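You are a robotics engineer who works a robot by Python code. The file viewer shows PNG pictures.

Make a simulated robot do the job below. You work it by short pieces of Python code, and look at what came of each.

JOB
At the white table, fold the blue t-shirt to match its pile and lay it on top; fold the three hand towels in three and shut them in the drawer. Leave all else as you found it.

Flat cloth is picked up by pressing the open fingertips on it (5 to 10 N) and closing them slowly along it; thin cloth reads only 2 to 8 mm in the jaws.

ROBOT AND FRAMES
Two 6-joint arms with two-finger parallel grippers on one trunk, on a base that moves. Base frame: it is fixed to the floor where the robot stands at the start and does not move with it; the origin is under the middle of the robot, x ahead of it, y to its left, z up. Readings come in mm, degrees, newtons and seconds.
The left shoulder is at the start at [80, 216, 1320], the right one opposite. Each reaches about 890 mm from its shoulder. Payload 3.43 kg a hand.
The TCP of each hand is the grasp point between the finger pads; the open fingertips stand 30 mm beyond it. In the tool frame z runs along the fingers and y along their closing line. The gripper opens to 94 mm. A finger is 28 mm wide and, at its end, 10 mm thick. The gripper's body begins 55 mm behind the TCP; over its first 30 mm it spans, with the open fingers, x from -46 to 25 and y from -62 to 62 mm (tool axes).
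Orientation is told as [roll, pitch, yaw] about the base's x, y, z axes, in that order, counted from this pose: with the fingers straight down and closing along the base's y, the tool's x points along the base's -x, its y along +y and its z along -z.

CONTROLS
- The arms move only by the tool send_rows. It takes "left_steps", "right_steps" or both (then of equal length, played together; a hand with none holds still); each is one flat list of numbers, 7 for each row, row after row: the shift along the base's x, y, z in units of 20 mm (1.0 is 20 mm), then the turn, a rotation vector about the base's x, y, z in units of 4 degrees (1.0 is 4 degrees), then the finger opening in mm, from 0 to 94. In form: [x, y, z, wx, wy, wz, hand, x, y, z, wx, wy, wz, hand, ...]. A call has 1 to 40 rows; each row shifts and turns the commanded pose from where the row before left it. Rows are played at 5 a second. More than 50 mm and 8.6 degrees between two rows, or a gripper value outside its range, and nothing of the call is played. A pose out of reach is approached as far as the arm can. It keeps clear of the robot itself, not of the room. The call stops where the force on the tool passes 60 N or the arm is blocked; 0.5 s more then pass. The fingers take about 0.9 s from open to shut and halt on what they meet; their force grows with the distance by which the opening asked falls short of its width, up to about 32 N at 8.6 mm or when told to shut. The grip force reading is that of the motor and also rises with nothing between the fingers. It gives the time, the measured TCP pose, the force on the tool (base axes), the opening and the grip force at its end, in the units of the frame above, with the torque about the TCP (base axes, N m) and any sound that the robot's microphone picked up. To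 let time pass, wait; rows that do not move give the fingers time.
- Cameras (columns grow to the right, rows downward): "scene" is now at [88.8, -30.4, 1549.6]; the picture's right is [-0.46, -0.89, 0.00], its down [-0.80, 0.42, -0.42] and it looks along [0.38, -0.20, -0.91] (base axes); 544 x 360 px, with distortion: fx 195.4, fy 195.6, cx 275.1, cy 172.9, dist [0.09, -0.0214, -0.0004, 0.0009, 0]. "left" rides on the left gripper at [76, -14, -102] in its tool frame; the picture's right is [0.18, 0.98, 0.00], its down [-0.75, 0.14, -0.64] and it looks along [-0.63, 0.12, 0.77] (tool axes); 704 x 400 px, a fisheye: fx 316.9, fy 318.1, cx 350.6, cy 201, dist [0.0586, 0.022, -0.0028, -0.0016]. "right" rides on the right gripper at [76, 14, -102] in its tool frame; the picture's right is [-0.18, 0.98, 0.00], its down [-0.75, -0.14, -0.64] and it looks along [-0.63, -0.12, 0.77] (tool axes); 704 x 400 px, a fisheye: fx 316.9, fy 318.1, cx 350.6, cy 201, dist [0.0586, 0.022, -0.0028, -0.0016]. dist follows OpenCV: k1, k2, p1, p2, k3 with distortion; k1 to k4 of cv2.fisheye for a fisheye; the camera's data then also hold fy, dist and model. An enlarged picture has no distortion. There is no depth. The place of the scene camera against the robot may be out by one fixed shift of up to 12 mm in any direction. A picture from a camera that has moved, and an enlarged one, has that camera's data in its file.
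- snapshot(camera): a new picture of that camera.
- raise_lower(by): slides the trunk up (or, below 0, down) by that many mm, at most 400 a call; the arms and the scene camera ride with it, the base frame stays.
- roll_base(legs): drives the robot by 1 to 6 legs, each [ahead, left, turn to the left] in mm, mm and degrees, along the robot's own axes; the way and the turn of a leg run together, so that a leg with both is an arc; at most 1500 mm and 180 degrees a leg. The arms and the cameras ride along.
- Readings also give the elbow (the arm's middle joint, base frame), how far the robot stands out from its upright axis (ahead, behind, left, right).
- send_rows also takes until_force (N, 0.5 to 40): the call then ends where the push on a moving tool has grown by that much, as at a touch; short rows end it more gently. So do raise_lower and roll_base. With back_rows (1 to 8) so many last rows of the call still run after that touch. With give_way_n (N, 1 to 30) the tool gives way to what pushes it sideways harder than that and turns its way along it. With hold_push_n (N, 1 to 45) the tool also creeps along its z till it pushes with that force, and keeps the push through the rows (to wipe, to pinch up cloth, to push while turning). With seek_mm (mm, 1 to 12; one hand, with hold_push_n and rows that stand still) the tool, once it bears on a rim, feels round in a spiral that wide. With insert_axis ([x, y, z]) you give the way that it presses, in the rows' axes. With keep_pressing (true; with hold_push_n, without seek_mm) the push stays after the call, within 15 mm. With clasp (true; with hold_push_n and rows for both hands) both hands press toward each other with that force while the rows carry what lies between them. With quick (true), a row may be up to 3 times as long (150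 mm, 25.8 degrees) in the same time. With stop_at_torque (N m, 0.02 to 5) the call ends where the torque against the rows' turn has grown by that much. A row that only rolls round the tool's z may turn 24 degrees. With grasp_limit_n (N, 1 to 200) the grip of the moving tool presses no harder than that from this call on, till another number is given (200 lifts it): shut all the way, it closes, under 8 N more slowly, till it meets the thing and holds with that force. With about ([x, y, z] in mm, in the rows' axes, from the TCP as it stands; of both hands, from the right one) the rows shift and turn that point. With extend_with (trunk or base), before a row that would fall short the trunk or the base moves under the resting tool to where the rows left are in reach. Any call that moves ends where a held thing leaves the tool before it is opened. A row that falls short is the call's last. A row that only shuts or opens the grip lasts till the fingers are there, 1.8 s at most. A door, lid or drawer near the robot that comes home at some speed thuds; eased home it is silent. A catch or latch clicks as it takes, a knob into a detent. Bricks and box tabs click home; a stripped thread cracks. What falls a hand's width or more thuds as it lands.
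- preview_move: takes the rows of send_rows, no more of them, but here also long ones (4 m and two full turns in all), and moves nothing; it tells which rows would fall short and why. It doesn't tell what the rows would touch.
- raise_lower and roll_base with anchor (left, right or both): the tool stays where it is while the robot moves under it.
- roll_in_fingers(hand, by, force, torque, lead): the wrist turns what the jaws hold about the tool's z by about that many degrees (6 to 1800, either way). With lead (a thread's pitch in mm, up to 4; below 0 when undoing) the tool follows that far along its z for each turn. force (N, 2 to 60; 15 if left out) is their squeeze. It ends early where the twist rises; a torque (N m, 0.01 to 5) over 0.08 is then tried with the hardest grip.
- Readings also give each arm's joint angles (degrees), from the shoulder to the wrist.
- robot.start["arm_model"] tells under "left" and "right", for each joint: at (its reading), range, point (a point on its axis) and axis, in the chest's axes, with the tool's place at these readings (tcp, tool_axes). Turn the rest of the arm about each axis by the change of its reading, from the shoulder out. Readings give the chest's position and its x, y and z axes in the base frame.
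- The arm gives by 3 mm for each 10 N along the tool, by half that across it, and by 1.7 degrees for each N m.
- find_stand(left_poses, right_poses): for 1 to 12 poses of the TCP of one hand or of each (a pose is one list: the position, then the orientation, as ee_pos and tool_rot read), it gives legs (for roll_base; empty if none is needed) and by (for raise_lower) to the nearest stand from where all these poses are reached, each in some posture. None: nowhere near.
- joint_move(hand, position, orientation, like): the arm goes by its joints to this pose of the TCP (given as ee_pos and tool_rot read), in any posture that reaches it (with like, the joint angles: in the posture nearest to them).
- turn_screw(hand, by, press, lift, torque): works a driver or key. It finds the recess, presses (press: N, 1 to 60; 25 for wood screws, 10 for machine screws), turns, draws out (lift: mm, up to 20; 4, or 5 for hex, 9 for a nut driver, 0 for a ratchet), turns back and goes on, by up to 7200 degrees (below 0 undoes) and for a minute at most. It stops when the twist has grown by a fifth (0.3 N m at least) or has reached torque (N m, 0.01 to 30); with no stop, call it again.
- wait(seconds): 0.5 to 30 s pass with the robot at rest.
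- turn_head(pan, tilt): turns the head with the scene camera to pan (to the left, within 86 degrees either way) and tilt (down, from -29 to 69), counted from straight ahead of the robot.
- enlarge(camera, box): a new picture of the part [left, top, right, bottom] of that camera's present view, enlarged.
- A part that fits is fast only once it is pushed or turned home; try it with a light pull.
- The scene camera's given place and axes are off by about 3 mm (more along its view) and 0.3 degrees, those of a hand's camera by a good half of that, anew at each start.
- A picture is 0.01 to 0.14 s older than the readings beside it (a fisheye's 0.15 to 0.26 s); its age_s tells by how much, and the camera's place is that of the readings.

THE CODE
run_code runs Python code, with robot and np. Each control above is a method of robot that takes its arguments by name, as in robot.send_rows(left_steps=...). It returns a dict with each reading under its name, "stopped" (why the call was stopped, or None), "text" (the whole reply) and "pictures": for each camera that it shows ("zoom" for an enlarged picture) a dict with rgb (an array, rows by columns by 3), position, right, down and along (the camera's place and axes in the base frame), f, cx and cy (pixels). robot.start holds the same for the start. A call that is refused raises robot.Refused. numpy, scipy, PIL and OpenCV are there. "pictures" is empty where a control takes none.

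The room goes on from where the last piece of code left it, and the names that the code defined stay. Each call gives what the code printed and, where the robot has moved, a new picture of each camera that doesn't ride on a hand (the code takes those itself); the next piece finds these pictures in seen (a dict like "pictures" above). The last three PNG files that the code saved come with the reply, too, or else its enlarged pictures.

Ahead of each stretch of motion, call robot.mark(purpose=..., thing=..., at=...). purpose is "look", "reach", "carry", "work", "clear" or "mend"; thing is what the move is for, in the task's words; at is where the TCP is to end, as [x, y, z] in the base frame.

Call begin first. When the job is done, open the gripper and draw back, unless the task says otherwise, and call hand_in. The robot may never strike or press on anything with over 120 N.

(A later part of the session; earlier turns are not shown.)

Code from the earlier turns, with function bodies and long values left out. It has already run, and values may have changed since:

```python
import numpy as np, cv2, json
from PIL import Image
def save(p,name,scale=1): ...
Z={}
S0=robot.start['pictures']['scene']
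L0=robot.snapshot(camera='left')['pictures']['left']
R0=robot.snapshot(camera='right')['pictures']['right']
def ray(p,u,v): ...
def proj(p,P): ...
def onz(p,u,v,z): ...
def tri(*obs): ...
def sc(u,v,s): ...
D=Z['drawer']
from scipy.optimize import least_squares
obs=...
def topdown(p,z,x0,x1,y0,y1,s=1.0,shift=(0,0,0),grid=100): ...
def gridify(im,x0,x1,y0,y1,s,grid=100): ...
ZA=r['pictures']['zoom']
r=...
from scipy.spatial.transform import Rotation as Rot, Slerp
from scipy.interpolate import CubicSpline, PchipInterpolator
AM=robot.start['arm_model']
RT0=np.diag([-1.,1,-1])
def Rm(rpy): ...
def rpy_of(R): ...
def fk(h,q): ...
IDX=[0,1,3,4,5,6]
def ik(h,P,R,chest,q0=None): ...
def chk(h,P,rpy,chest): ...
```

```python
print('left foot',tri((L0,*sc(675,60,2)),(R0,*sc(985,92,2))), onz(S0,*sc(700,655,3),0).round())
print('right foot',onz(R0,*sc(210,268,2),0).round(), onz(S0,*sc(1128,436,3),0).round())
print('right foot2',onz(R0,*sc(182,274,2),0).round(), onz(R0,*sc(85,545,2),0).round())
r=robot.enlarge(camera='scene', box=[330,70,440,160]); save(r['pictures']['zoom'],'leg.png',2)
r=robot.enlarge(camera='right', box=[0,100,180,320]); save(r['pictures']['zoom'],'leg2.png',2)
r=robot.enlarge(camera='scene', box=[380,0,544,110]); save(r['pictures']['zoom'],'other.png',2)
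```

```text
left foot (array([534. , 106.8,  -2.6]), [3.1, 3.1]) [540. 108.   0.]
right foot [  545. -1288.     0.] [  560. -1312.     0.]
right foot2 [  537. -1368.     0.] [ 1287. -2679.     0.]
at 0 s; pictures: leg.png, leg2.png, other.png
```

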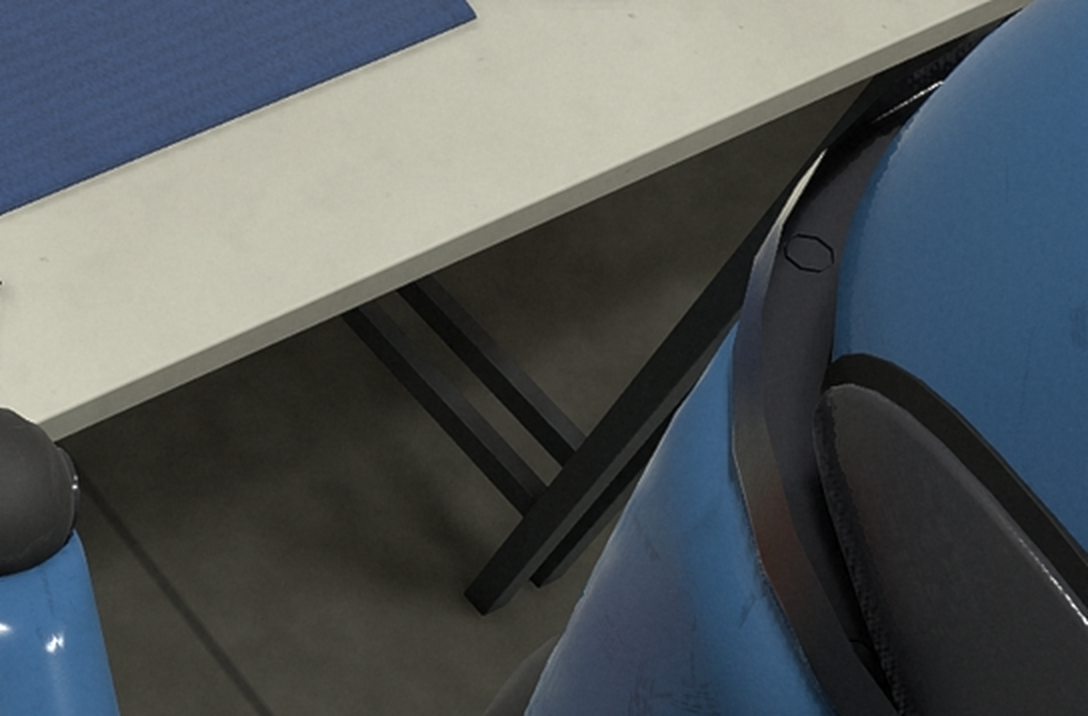

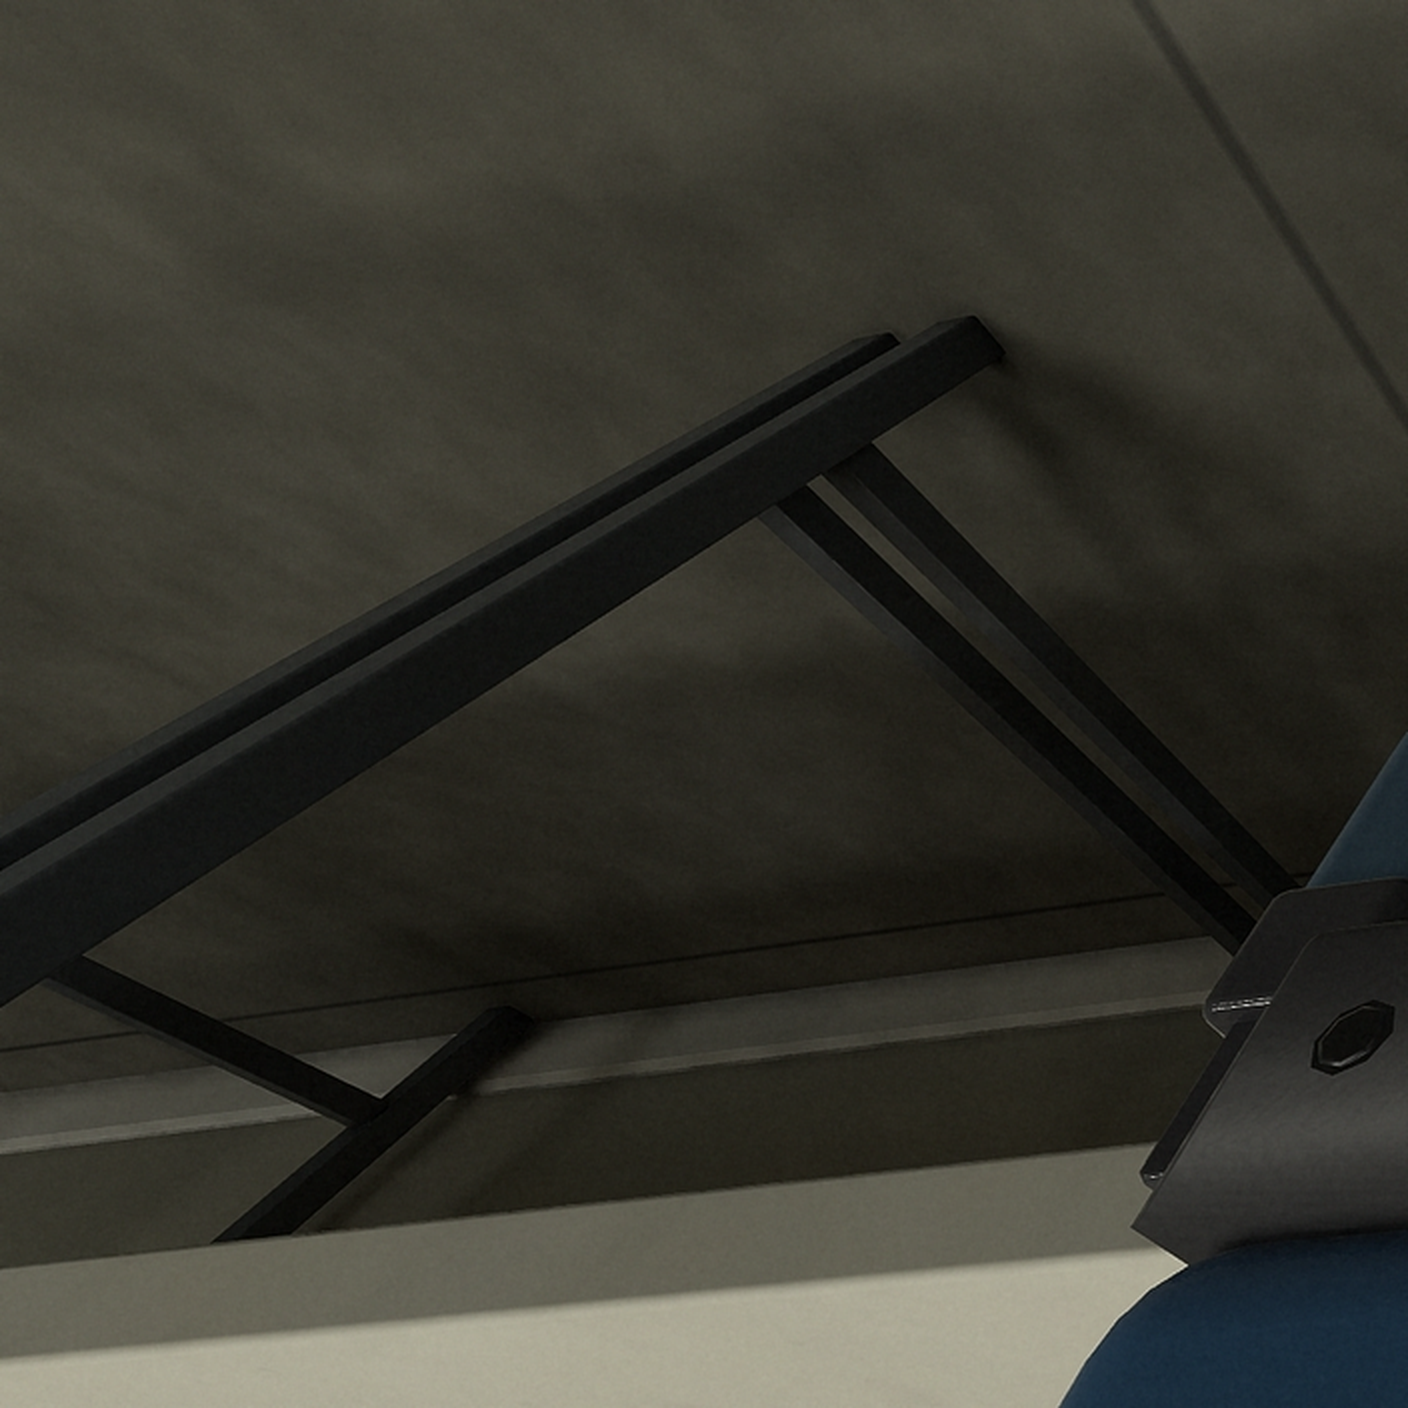

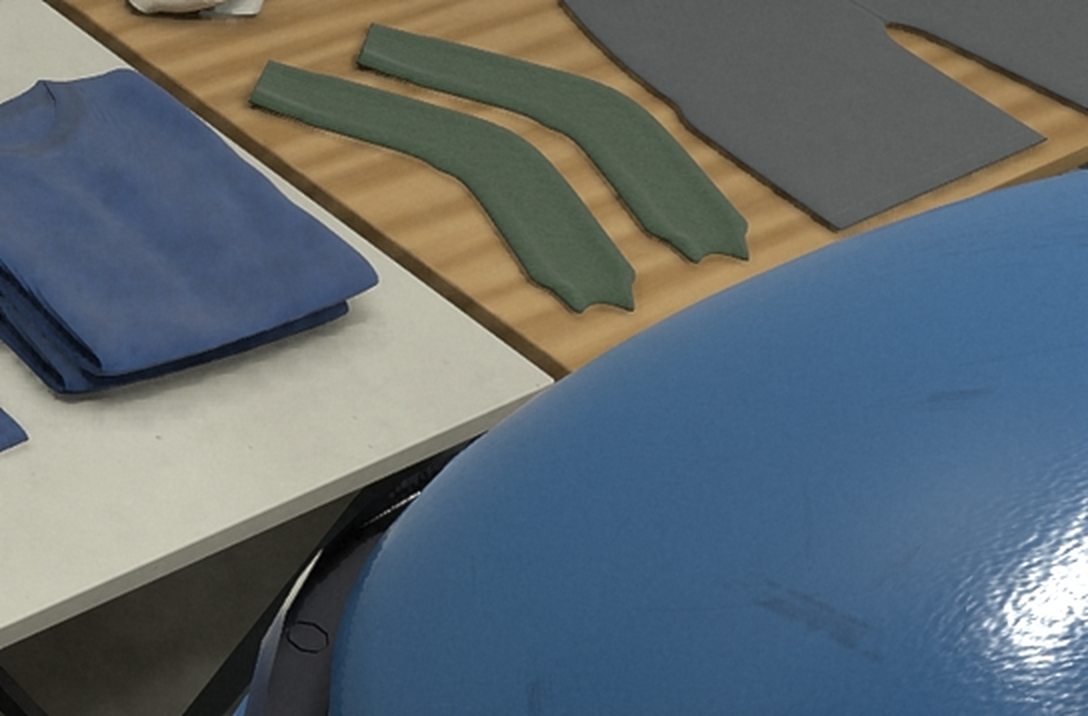

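```python
ST=dict(robot.start)
def upd(r,show=True):
    for k,v in r.items():
        if k not in('pictures','text'): ST[k]=v
    if show:
        s='t %.1f stop=%s base %s chest z %.0f'%(r.get('time',-1),r.get('stopped'),r.get('robot x, y, heading'),ST['chest position'][2])
        for h in('left','right'):
            if h+'_ee_pos' in r: s+='\n  %s %s %s F%s w %.1f g %.1f'%(h,r[h+'_ee_pos'],r[h+'_tool_rot'],r[h+'_ft_force'],r[h+'_grip_width'],r[h+'_gripper_force'])
        known=('time','left_','right_','trunk travel','robot x','stands out','chest','head pan')
        extra=[l for l in r['text'].split('\n') if l.strip() and not l.startswith(known)]
        print(s, *(['\n  >>']+extra if extra else []))
    return r
robot.mark(purpose='reach',thing='blue t-shirt',at=[641,-539,968])
upd(robot.raise_lower(by=120))
r=upd(robot.roll_base(legs=[[200,-670,0]]))
r=upd(robot.turn_head(pan=0,tilt=60))
print(r['text'])
```

```text
t 2.0 stop=None base [0.1, 0.1, -0.2] chest z 1440
  left [441.6, 130.9, 967.7] [0.0, 0.1, -0.1] F[-1.4, 0.4, -1.3] w 94.0 g 0.1
  right [356.6, -291.4, 954.7] [0.0, 0.1, 0.0] F[-0.9, 0.4, -1.3] w 94.0 g 0.1
t 6.3 stop=None base [198.0, -667.1, -0.3] chest z 1440
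  left [642.4, -537.9, 968.2] [0.0, 0.0, -0.3] F[-0.7, 0.3, -1.8] w 94.0 g 0.1
  right [555.7, -959.9, 955.1] [0.1, 0.1, -0.2] F[-0.9, 2.3, -1.3] w 94.0 g 0.0
t 7.7 stop=None base [198.0, -667.0, -0.3] chest z 1440
  left [642.2, -537.1, 968.2] [0.0, 0.0, -0.3] F[-0.4, 0.3, -1.4] w 94.0 g 0.1
  right [555.5, -959.2, 955.4] [0.0, 0.1, -0.2] F[0.1, 1.2, -1.0] w 94.0 g 0.2
time: 7.7
left_ee_pos: [642.2, -537.1, 968.2]
left_tool_rot: [0.0, 0.0, -0.3]
left_ft_force: [-0.4, 0.3, -1.4]
left_ft_torque: [-0.06, -0.23, 0.05]
left_grip_width: 94.0
left_gripper_force: 0.1
left_joint angles: [-13.2, 4.5, 0.0, 108.8, 0.0, -113.3, 13.1]
left_elbow: [344.0, -466.0, 1082.0]
right_ee_pos: [555.5, -959.2, 955.4]
right_tool_rot: [0.0, 0.1, -0.2]
right_ft_force: [0.1, 1.2, -1.0]
right_ft_torque: [-0.16, -0.03, -0.02]
right_grip_width: 94.0
right_gripper_force: 0.2
right_joint angles: [15.3, -9.2, 0.0, 121.1, 0.0, -111.9, -15.4]
right_elbow: [258.0, -877.0, 1077.0]
trunk travel left (down, up): [-772.0, 68.0]
robot x, y, heading: [198.0, -667.0, -0.3]
stands out: [490.0, 330.0, 310.0, 350.0]
chest position: [200.1, -666.7, 1440.2]
chest axes: [[1.0, -0.0031, -0.0002], [0.0031, 1.0, 0.0001], [0.0002, -0.0001, 1.0]]
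head pan, tilt: [0.1, 60.0]
at 8 s; pictures: scene
```

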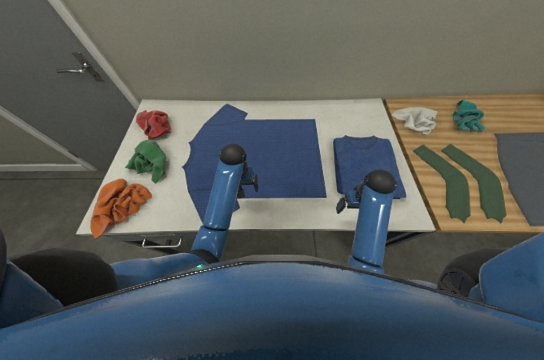

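```python
def zoom(box,cam='scene'): return robot.enlarge(camera=cam, box=[int(round(b)) for b in box])['pictures']['zoom']
def snap(c): return robot.snapshot(camera=c)['pictures'][c]
S1=seen['scene']; print({k:v for k,v in S1.items() if k!='rgb'})
L1=snap('left'); R1=snap('right')
Z1=zoom([70,90,450,260]); Z1p=zoom([300,120,420,220]); Z1s=zoom([170,95,340,240])
save(L1,'l.png',2); save(R1,'r.png',2); save(Z1p,'p.png',2)
```

```text
{'position': array([ 302.8, -666.9, 1675.4]), 'right': array([-1.6e-03, -1.0e+00, -1.0e-04]), 'down': array([-0.8658,  0.0015, -0.5004]), 'along': array([ 5.004e-01, -7.000e-04, -8.658e-01]), 'f': 195.4, 'cx': 275.1, 'cy': 172.9, 'fy': 195.6, 'dist': array([ 0.09  , -0.0214, -0.0004,  0.0009,  0.    ]), 'model': 'radial', 'age_s': 0.115}
at 8 s; pictures: l.png, r.png, p.png
```

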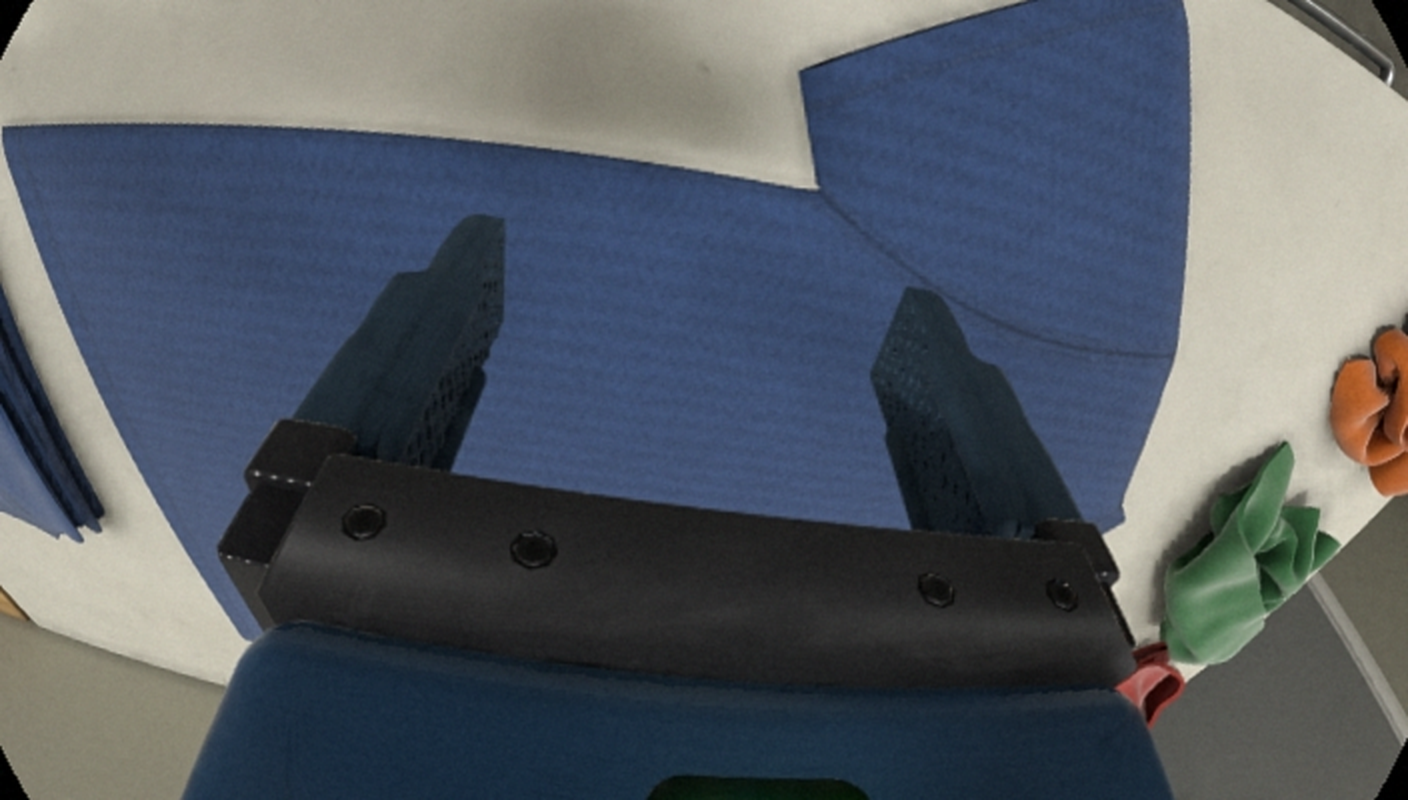

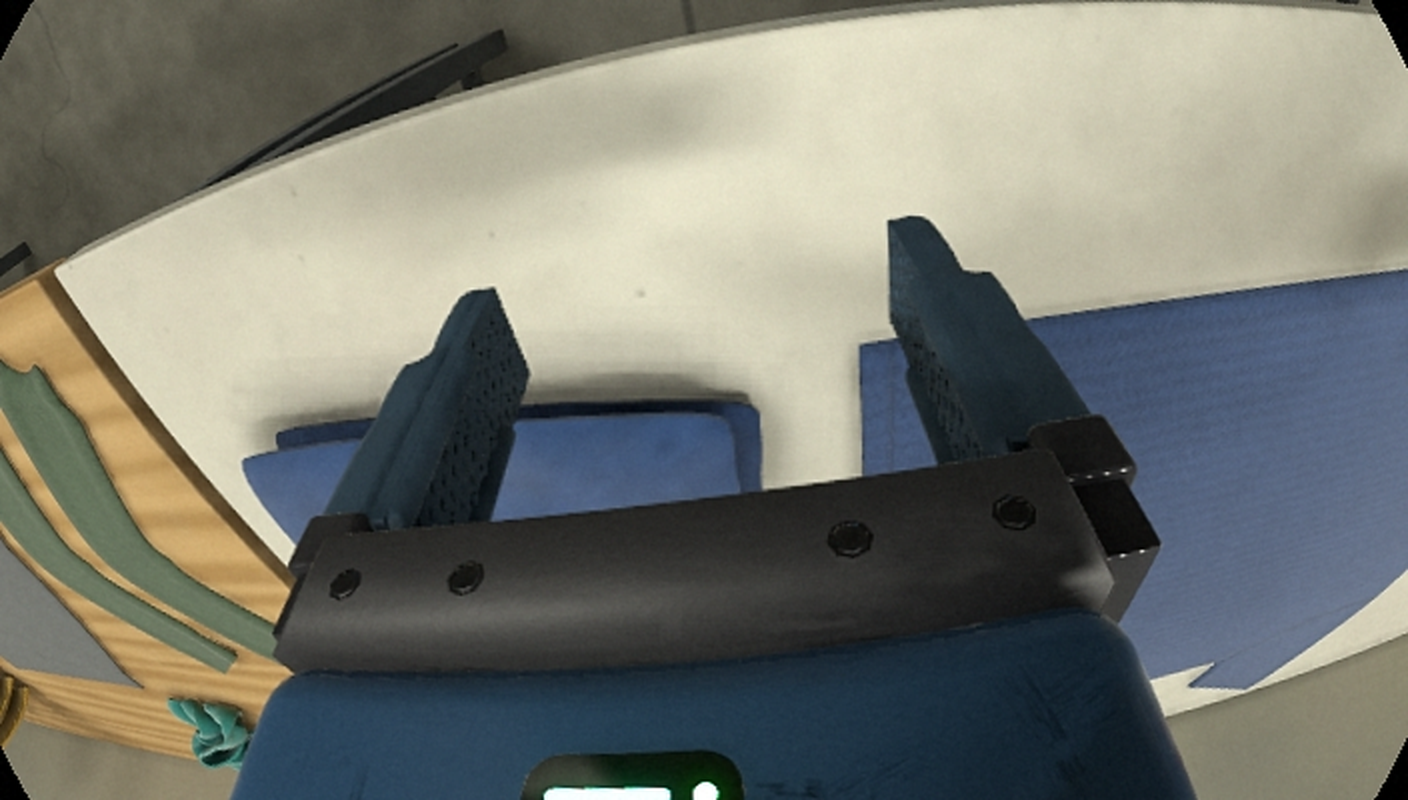

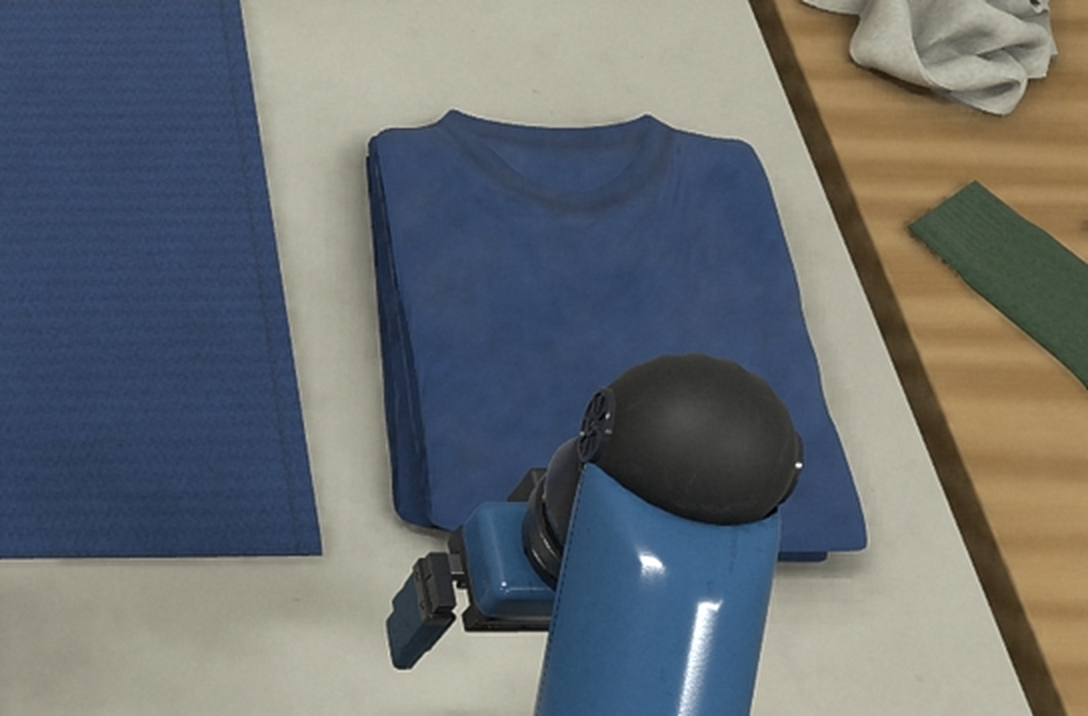

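```python
print('hem',tri((L1,*sc(2,127,2)),(R1,*sc(860,344,2))), tri((L1,*sc(2,127,2)),(R1,*sc(860,344,2)),(R0,*sc(101,729,2))))
# bundle: scene shift (robot frame) + small rotation
PZ=Z['pile']
pts=[[(D,sc(*a,2),1),(L0,sc(*b,2),0),(R0,sc(*c,2),0)] for a,b,c in obs]
pts.append([(PZ,sc(384,673,2),1),(Z1p,sc(322,555,2),1),(L1,sc(2,127,2),0),(R1,sc(860,344,2),0),(R0,sc(101,729,2),0)])
TW=Z['towels']
pts.append([(TW,sc(1048,293,2),1),(L1,sc(820,190,2),0)])
pts.append([(TW,sc(797,356,2),1),(L1,sc(1175,356,2),0)])
pts.append([(TW,sc(672,278,2),1),(L1,sc(1126,519,2),0)])
pts.append([(PZ,sc(402,133,2),1),(Z1p,sc(650,115,2),1)])
pts.append([(PZ,sc(196,195,2),1),(Z1p,sc(454,110,2),1),(L1,sc(80,542,2),0)])
pts.append([(PZ,sc(908,436,2),1),(Z1p,sc(867,547,2),1),(R1,sc(243,462,2),0)])
pts.append([(PZ,sc(863,476,2),1),(Z1p,sc(828,559,2),1),(R1,sc(277,434,2),0)])
pts.append([(PZ,sc(494,570,2),1),(R1,sc(730,417,2),0)])
pts.append([(PZ,sc(430,601,2),1),(R1,sc(757,407,2),0)])
pts.append([(PZ,sc(150,232,2),1),(Z1p,sc(379,131,2),1)])
pts.append([(PZ,sc(540,118,2),1),(Z1p,sc(750,143,2),1)])
def adj(p,s,w=(0,0,0)):
    q=dict(p); B=np.array([p['right'],p['down'],p['along']]).T
    B2=B@Rot.from_rotvec(np.radians(w)).as_matrix()
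    q['position']=np.array(p['position'])+s; q['right'],q['down'],q['along']=B2.T; return q
def solve(x,ret=False):
    res=[];out=[]
    for ob in pts:
        rs=[ray(adj(p,x[:3],x[3:6]) if s else p,*uv) for p,uv,s in ob]
        A=sum(np.eye(3)-np.outer(d,d) for o,d in rs); b=sum((np.eye(3)-np.outer(d,d))@o for o,d in rs)
        P=np.linalg.solve(A,b); out.append((P.round(1),[round(float(np.linalg.norm(np.cross(P-o,d))),1) for o,d in rs]))
        for o,d in rs: res+=list(np.cross(P-o,d))
    res+=list(x[:3]/8)+list(x[3:6]/.3)
    return out if ret else np.array(res)
s=least_squares(solve,np.zeros(6),loss='soft_l1'); CAL=s.x; print(CAL.round(2))
for o in solve(CAL,True): print(o)
def cal(p): return adj(p,CAL[:3],CAL[3:6])
```

```text
hem (array([ 652.7, -904.2,  821.9]), [0.5, 0.5]) (array([ 652.9, -904.2,  821.7]), [0.6, 0.5, 0.3])
[-6.120e+00 -4.170e+00 -1.037e+01  1.000e-02 -2.900e-01  1.600e-01]
(array([511.5, -68.5, 703.9]), [0.2, 0.6, 0.4])
(array([ 511.9, -228.4,  704.4]), [0.4, 0.3, 0.3])
(array([473.5, -71.8, 703.7]), [1.4, 0.6, 1.0])
(array([ 473.8, -224.6,  705.3]), [1.7, 1.3, 1.4])
(array([511.3, -78.7, 767.6]), [0.3, 0.3, 0.1])
(array([510.6, -78.8, 739.1]), [0.2, 0.3, 0.3])
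(array([513. ,  74.7, 648.6]), [0.5, 0.3, 0.2])
(array([ 653. , -903.9,  821.4]), [1.0, 0.1, 0.9, 0.4, 0.2])
(array([ 648.2, -487.7,  825.7]), [0.9, 0.9])
(array([ 688.1, -261.5,  824.3]), [0.9, 0.9])
(array([ 819.8, -201.3,  824.8]), [0.4, 0.4])
(array([ 1003.6, -1194.5,   837.3]), [0.1, 0.1])
(array([ 1022.1, -1050.6,   829. ]), [7.0, 4.6, 10.2])
(array([  647.5, -1238.1,   845. ]), [0.6, 0.5, 0.4])
(array([  647.9, -1223.7,   825.7]), [1.7, 0.9, 0.9])
(array([ 663.4, -967.2,  848. ]), [1.3, 1.3])
(array([ 681.5, -955.9,  822.8]), [1.3, 1.3])
(array([ 976.2, -982.3,  851.9]), [0.7, 0.7])
(array([  960.6, -1251.3,   852.7]), [2.3, 2.3])
at 8 s; pictures: none, as the robot has not moved
```

```python
pts[12]=pts[12][:2]
s=least_squares(solve,np.zeros(6),loss='soft_l1'); CAL=s.x; print(CAL.round(2)); print(solve(CAL,True)[11:13])
def tdsave(p,z,box,s,name,grid=50):
    x0,x1,y0,y1=box
    Image.fromarray(gridify(topdown(p,z,x0,x1,y0,y1,s),x0,x1,y0,y1,s,grid)).save(name)
tdsave(cal(Z1s),823,(480,1340,-1000,-150),1.3,'a.png')
tdsave(cal(Z1p),849,(600,1060,-1320,-900),2,'b.png')
tdsave(L1,823,(480,900,-950,-150),1.8,'c.png')
```

```text
[ -6.92  -4.24 -10.21   0.04  -0.31   0.21]
[(array([ 1001.8, -1193.8,   838.7]), [0.1, 0.1]), (array([ 1008.6, -1047.2,   838.5]), [0.4, 0.4])]
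at 8 s; pictures: a.png, b.png, c.png
```

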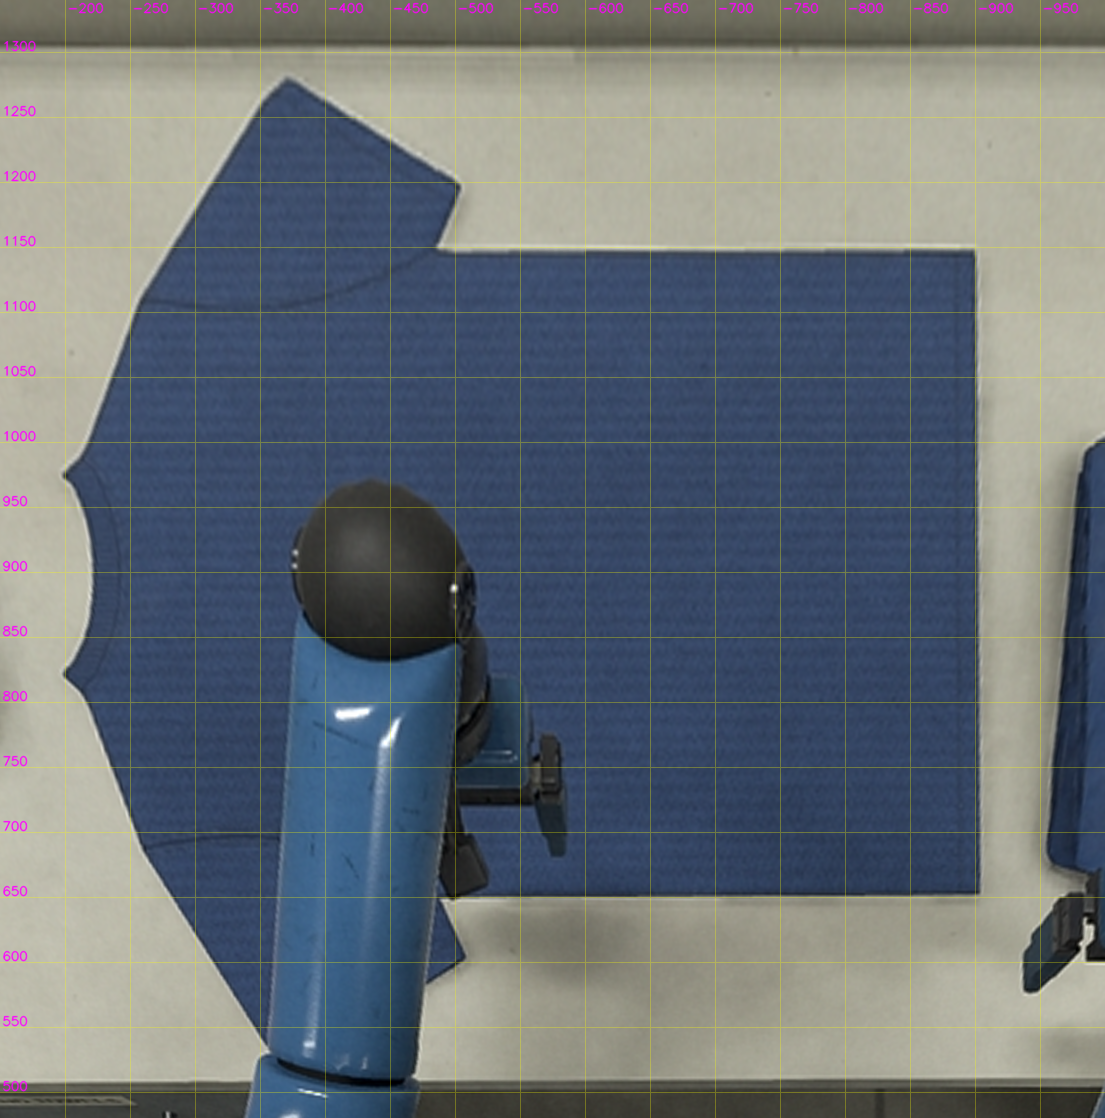

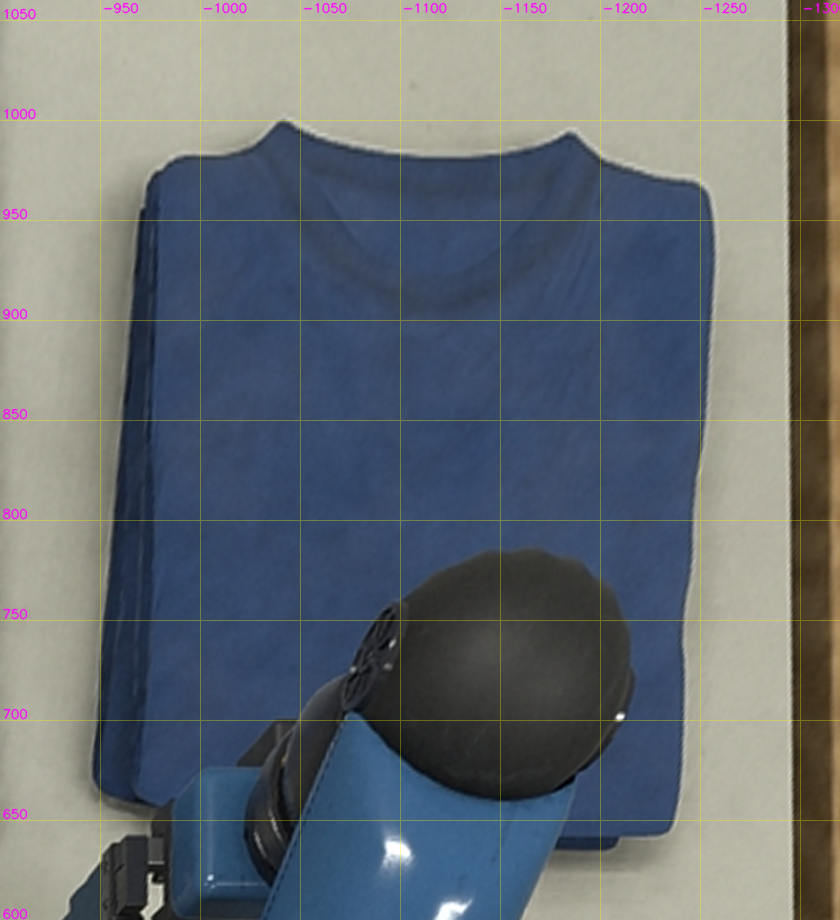

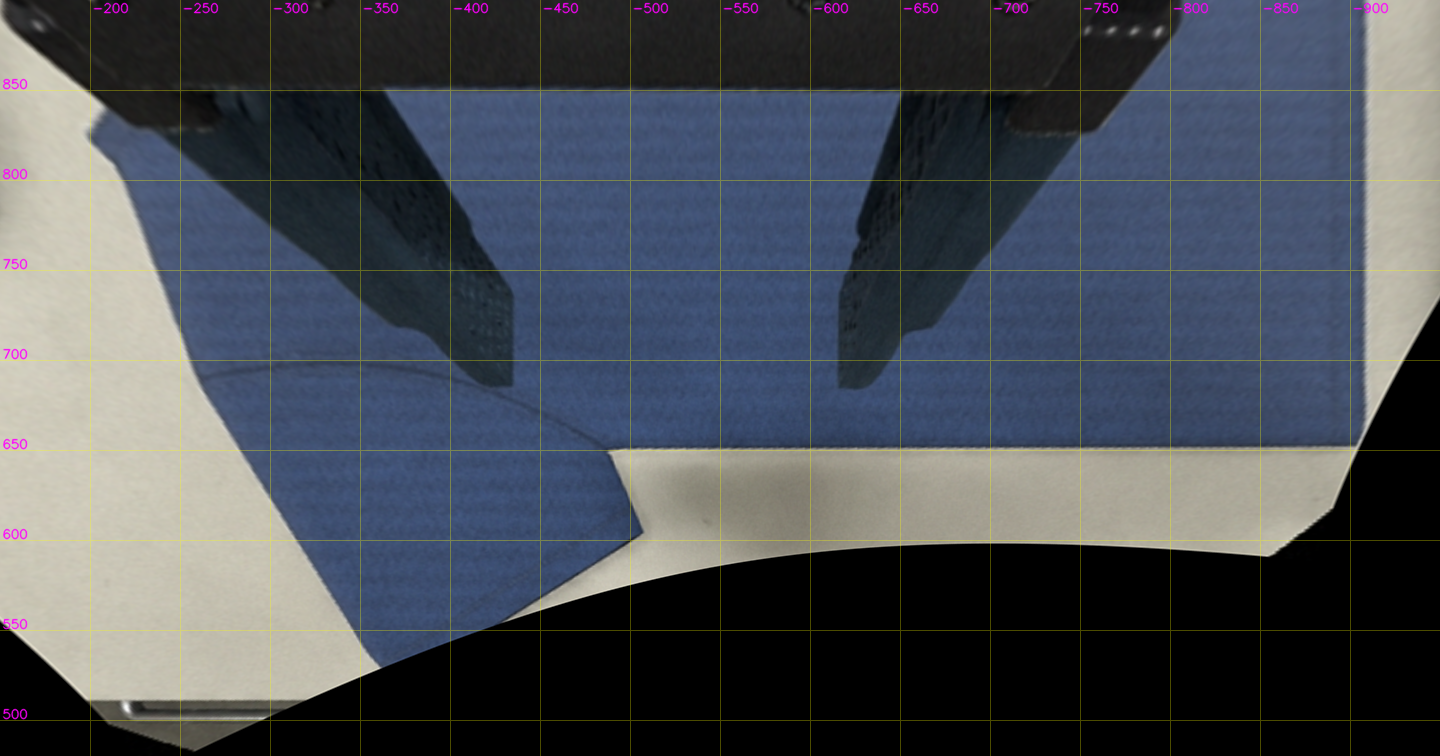

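```python
TZ=820.0
def RY(a): return Rot.from_euler('y',a,degrees=True).as_matrix()
def RX(a): return Rot.from_euler('x',a,degrees=True).as_matrix()
def RZ(a): return Rot.from_euler('z',a,degrees=True).as_matrix()
def O(yaw=0,ty=0,tx=0): return RX(tx)@RY(ty)@RZ(yaw)@RT0   # yaw, then lean about the base's y and x
GR={'left':94.,'right':94.}
def cur(h): return np.array(ST[h+'_ee_pos'],float), Rm(ST[h+'_tool_rot'])
def mkpath(h,wps,T=None):
    P0,R0_=cur(h); Ps=[P0]; Rs=[R0_]; G=[GR[h]]
    for w in wps:
        Ps.append(Ps[-1] if w[0] is None else np.array(w[0],float)); Rs.append(Rs[-1] if len(w)<2 or w[1] is None else w[1]); G.append(G[-1] if len(w)<3 or w[2] is None else w[2])
    return np.array(Ps),Rot.from_matrix(np.array(Rs)),np.array(G,float)
def plan(left=None,right=None,v=32,w=7,n=None,ease=True,lin=False):
    W={h:mkpath(h,x) for h,x in(('left',left),('right',right)) if x}
    k=len(next(iter(W.values()))[0])
    seg=np.full(k-1,.3)
    for h,(P,R,G) in W.items():
        assert len(P)==k
        seg=np.maximum(seg,np.linalg.norm(np.diff(P,axis=0),axis=1)/v)
        seg=np.maximum(seg,np.degrees((R[1:]*R[:-1].inv()).magnitude())/w)
    T=np.r_[0,np.cumsum(seg)]
    N=n or int(np.ceil(T[-1]+(1.5 if ease else 0)))
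    while True:
        if ease and N>=4:
            sp=np.ones(N); sp[0]=.5; sp[-1]=.35; sp[-2]=.75; s=np.r_[0,np.cumsum(sp)]/sp.sum()
        else: s=np.linspace(0,1,N+1)
        t=np.clip(s*T[-1],0,T[-1]); out={}; ok=True; poses={}
        for h,(P,R,G) in W.items():
            p=np.stack([np.interp(t,T,P[:,i]) for i in range(3)],1) if (lin or k==2) else PchipInterpolator(T,P)(t)
            r=Slerp(T,R)(t); g=np.interp(t,T,G)
            dp=np.diff(p,axis=0); dr=np.degrees((r[1:]*r[:-1].inv()).as_rotvec())
            if np.linalg.norm(dp,axis=1).max()>49 or np.linalg.norm(dr,axis=1).max()>8.4: ok=False
            out[h]=np.c_[dp/20,dr/4,np.clip(g[1:],0,94)]; poses[h]=(p,r)
        if ok: return out,poses
        N+=1
def flat(rows): return {h+'_steps':[round(float(x),4) for x in np.ravel(a)] for h,a in rows.items()}
def send(rows,show=True,**kw):
    N=len(next(iter(rows.values())))
    for i in range(0,N,40):
        part={h:a[i:i+40] for h,a in rows.items()}
        r=robot.send_rows(**flat(part),**kw); upd(r,show)
        for h,a in part.items(): GR[h]=float(a[-1][6])
        if r['stopped']: break
    return r
def prev(rows):
    N=len(next(iter(rows.values())))
    r=robot.preview_move(**flat({h:a[:40] for h,a in rows.items()})); print(N,'rows:',r['text']); return r['text']
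def go(left=None,right=None,v=32,w=7,n=None,ease=True,lin=False,**kw):
    rows,_=plan(left,right,v,w,n,ease,lin); return send(rows,**kw)
def still(h,gs): return np.array([[0,0,0,0,0,0,g] for g in gs],float)
GL=np.array([573.5,-411,TZ+42]); GRt=np.array([676.5,-882,TZ+42])
rows,_=plan(left=[(GL+[0,0,35],O(-58),36),(GL,)],right=[(GRt+[0,0,35],O(90),36),(GRt,)])
prev(rows)
```

```text
16 rows: every row is in reach
at 8 s; pictures: scene
```

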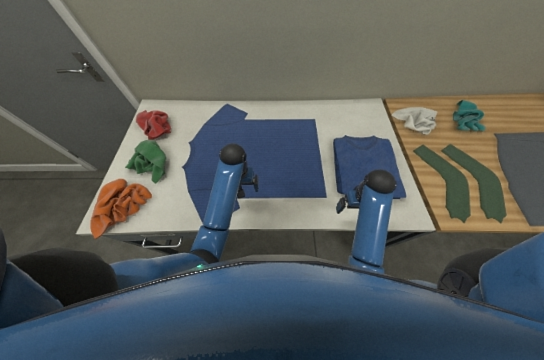

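```python
robot.mark(purpose='reach',thing='blue t-shirt',at=list(GL))
send(rows)
def hands(name='h.png',s=1):
    global LP,RP
    LP=snap('left'); RP=snap('right')
    im=np.concatenate([LP['rgb'],RP['rgb']],1)
    Image.fromarray(im).resize((int(im.shape[1]*s),int(im.shape[0]*s)),Image.LANCZOS).save(name)
hands(s=1.2)
```

```text
t 11.2 stop=None base [198.0, -667.0, -0.3] chest z 1440
  left [572.9, -411.1, 861.4] [-0.2, 0.0, -58.1] F[-0.9, 1.4, -0.2] w 36.0 g 0.0
  right [675.9, -882.1, 861.3] [0.1, -0.2, 89.8] F[-1.8, 2.8, 2.4] w 36.0 g 0.1 
  >> left joints allow a turn about the tool's z of: [100.0, -230.0] right joints allow a turn about the tool's z of: [260.0, -80.0]
at 11 s; pictures: scene, h.png
```

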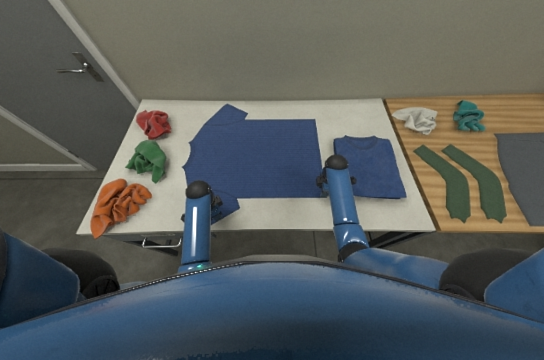

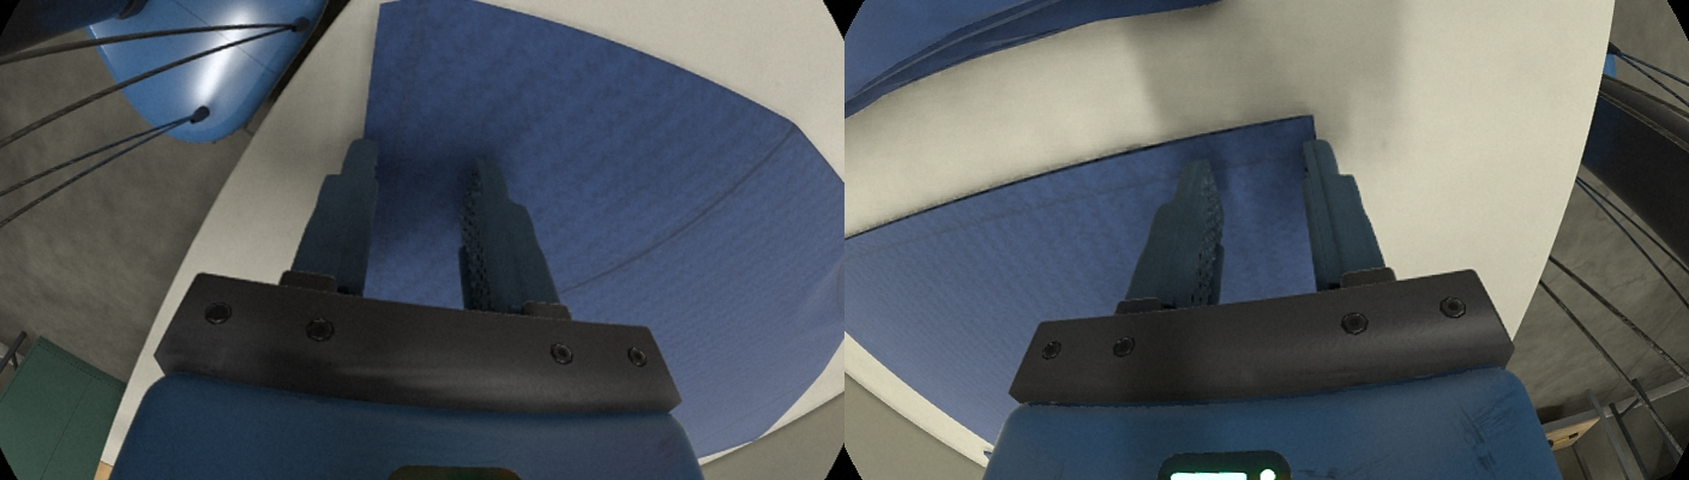

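```python
robot.mark(purpose='work',thing='blue t-shirt',at=[573,-411,851])
gs=[36]*7+[31,26,21,16,11,0,0]
r=send({'left':still('left',gs),'right':still('right',gs)},hold_push_n=7)
hands(s=1.2)
```

```text
t 20.2 stop=None base [198.0, -667.0, -0.3] chest z 1440
  left [573.6, -411.3, 852.6] [0.0, -0.1, -58.0] F[-1.5, -0.1, 7.0] w 4.0 g 11.3
  right [676.4, -882.4, 852.6] [-0.2, -0.2, 89.9] F[-2.0, 3.1, 6.6] w 3.6 g 10.5 
  >> left joints allow a turn about the tool's z of: [100.0, -230.0] right joints allow a turn about the tool's z of: [260.0, -80.0]
at 20 s; pictures: scene, h.png
```

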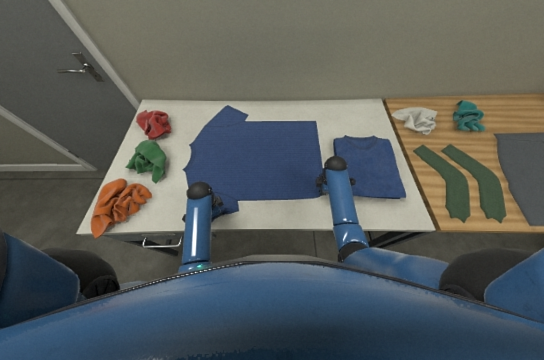

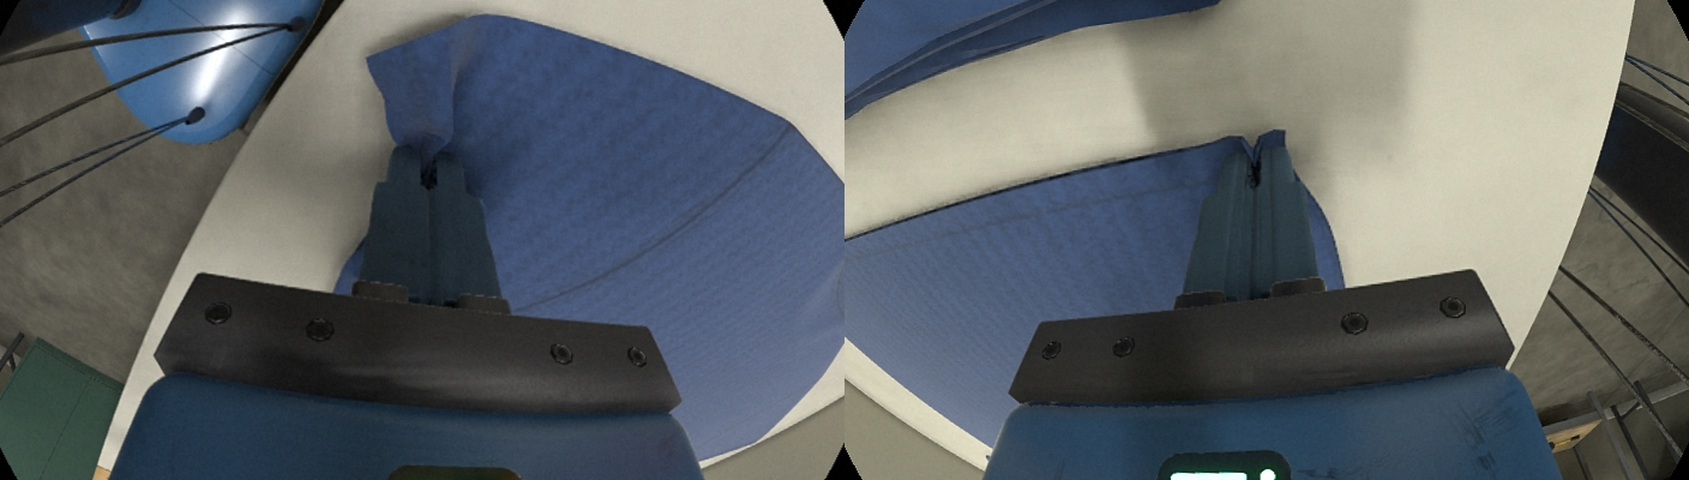

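```python
pl,_=cur('left'); pr,_=cur('right')
rows,_=plan(left=[(pl+[-15,0,16],),(pl+[-180,0,24],O(-66))],right=[(pr+[-15,0,16],),(pr+[-180,0,24],)],v=22)
t=prev(rows)
if 'every row' in t:
    robot.mark(purpose='work',thing='blue t-shirt',at=list(pl+[-180,0,24]))
    send(rows)
    hands(s=1.2)
    Zs=zoom([170,110,340,260]); tdsave(cal(Zs),823,(350,1200,-1000,-150),1.2,'a.png')
```

```text
11 rows: left hand would fall short: row 9, 10, 11 (row 9: the arm would meet the robot's body; short by 4.0 mm and 0.0 degrees; no clear posture reaches the last pose from here; it does with the base 100.0 mm ahead and 0.0 to the left; it does with the tool turned by [5.0, 14.0, 0.0] degrees about the base axes; with extend_with the robot looks for a place from which the rows are in reach)
at 20 s; pictures: scene
```

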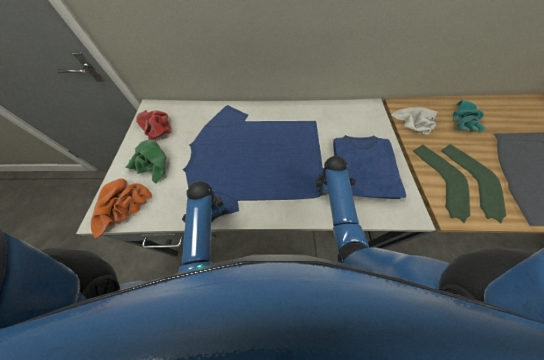

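```python
for ty in (8,12,16):
    rows,_=plan(left=[(pl+[-15,0,16],),(pl+[-180,0,24],O(-66,ty))],right=[(pr+[-15,0,16],),(pr+[-180,0,24],O(90,8))],v=22)
    t=prev(rows)
    if 'every row' in t: break
if 'every row' in t:
    robot.mark(purpose='work',thing='blue t-shirt',at=list(pl+[-180,0,24]))
    send(rows)
    hands(s=1.2)
    Zs=zoom([170,110,340,260]); tdsave(cal(Zs),823,(350,1200,-1000,-150),1.2,'a.png')
```

```text
11 rows: every row is in reach
t 22.9 stop=None base [198.0, -667.0, -0.3] chest z 1440
  left [395.7, -411.2, 873.4] [-7.3, 3.4, -66.1] F[-0.2, 0.8, -2.4] w 4.0 g 11.0
  right [496.5, -881.6, 873.9] [8.1, 0.1, 90.2] F[-1.5, 2.5, 1.2] w 3.6 g 10.1 
  >> left joints allow a turn about the tool's z of: [90.0, 0.0] right joints allow a turn about the tool's z of: [260.0, -80.0]
at 23 s; pictures: scene, h.png, a.png
```

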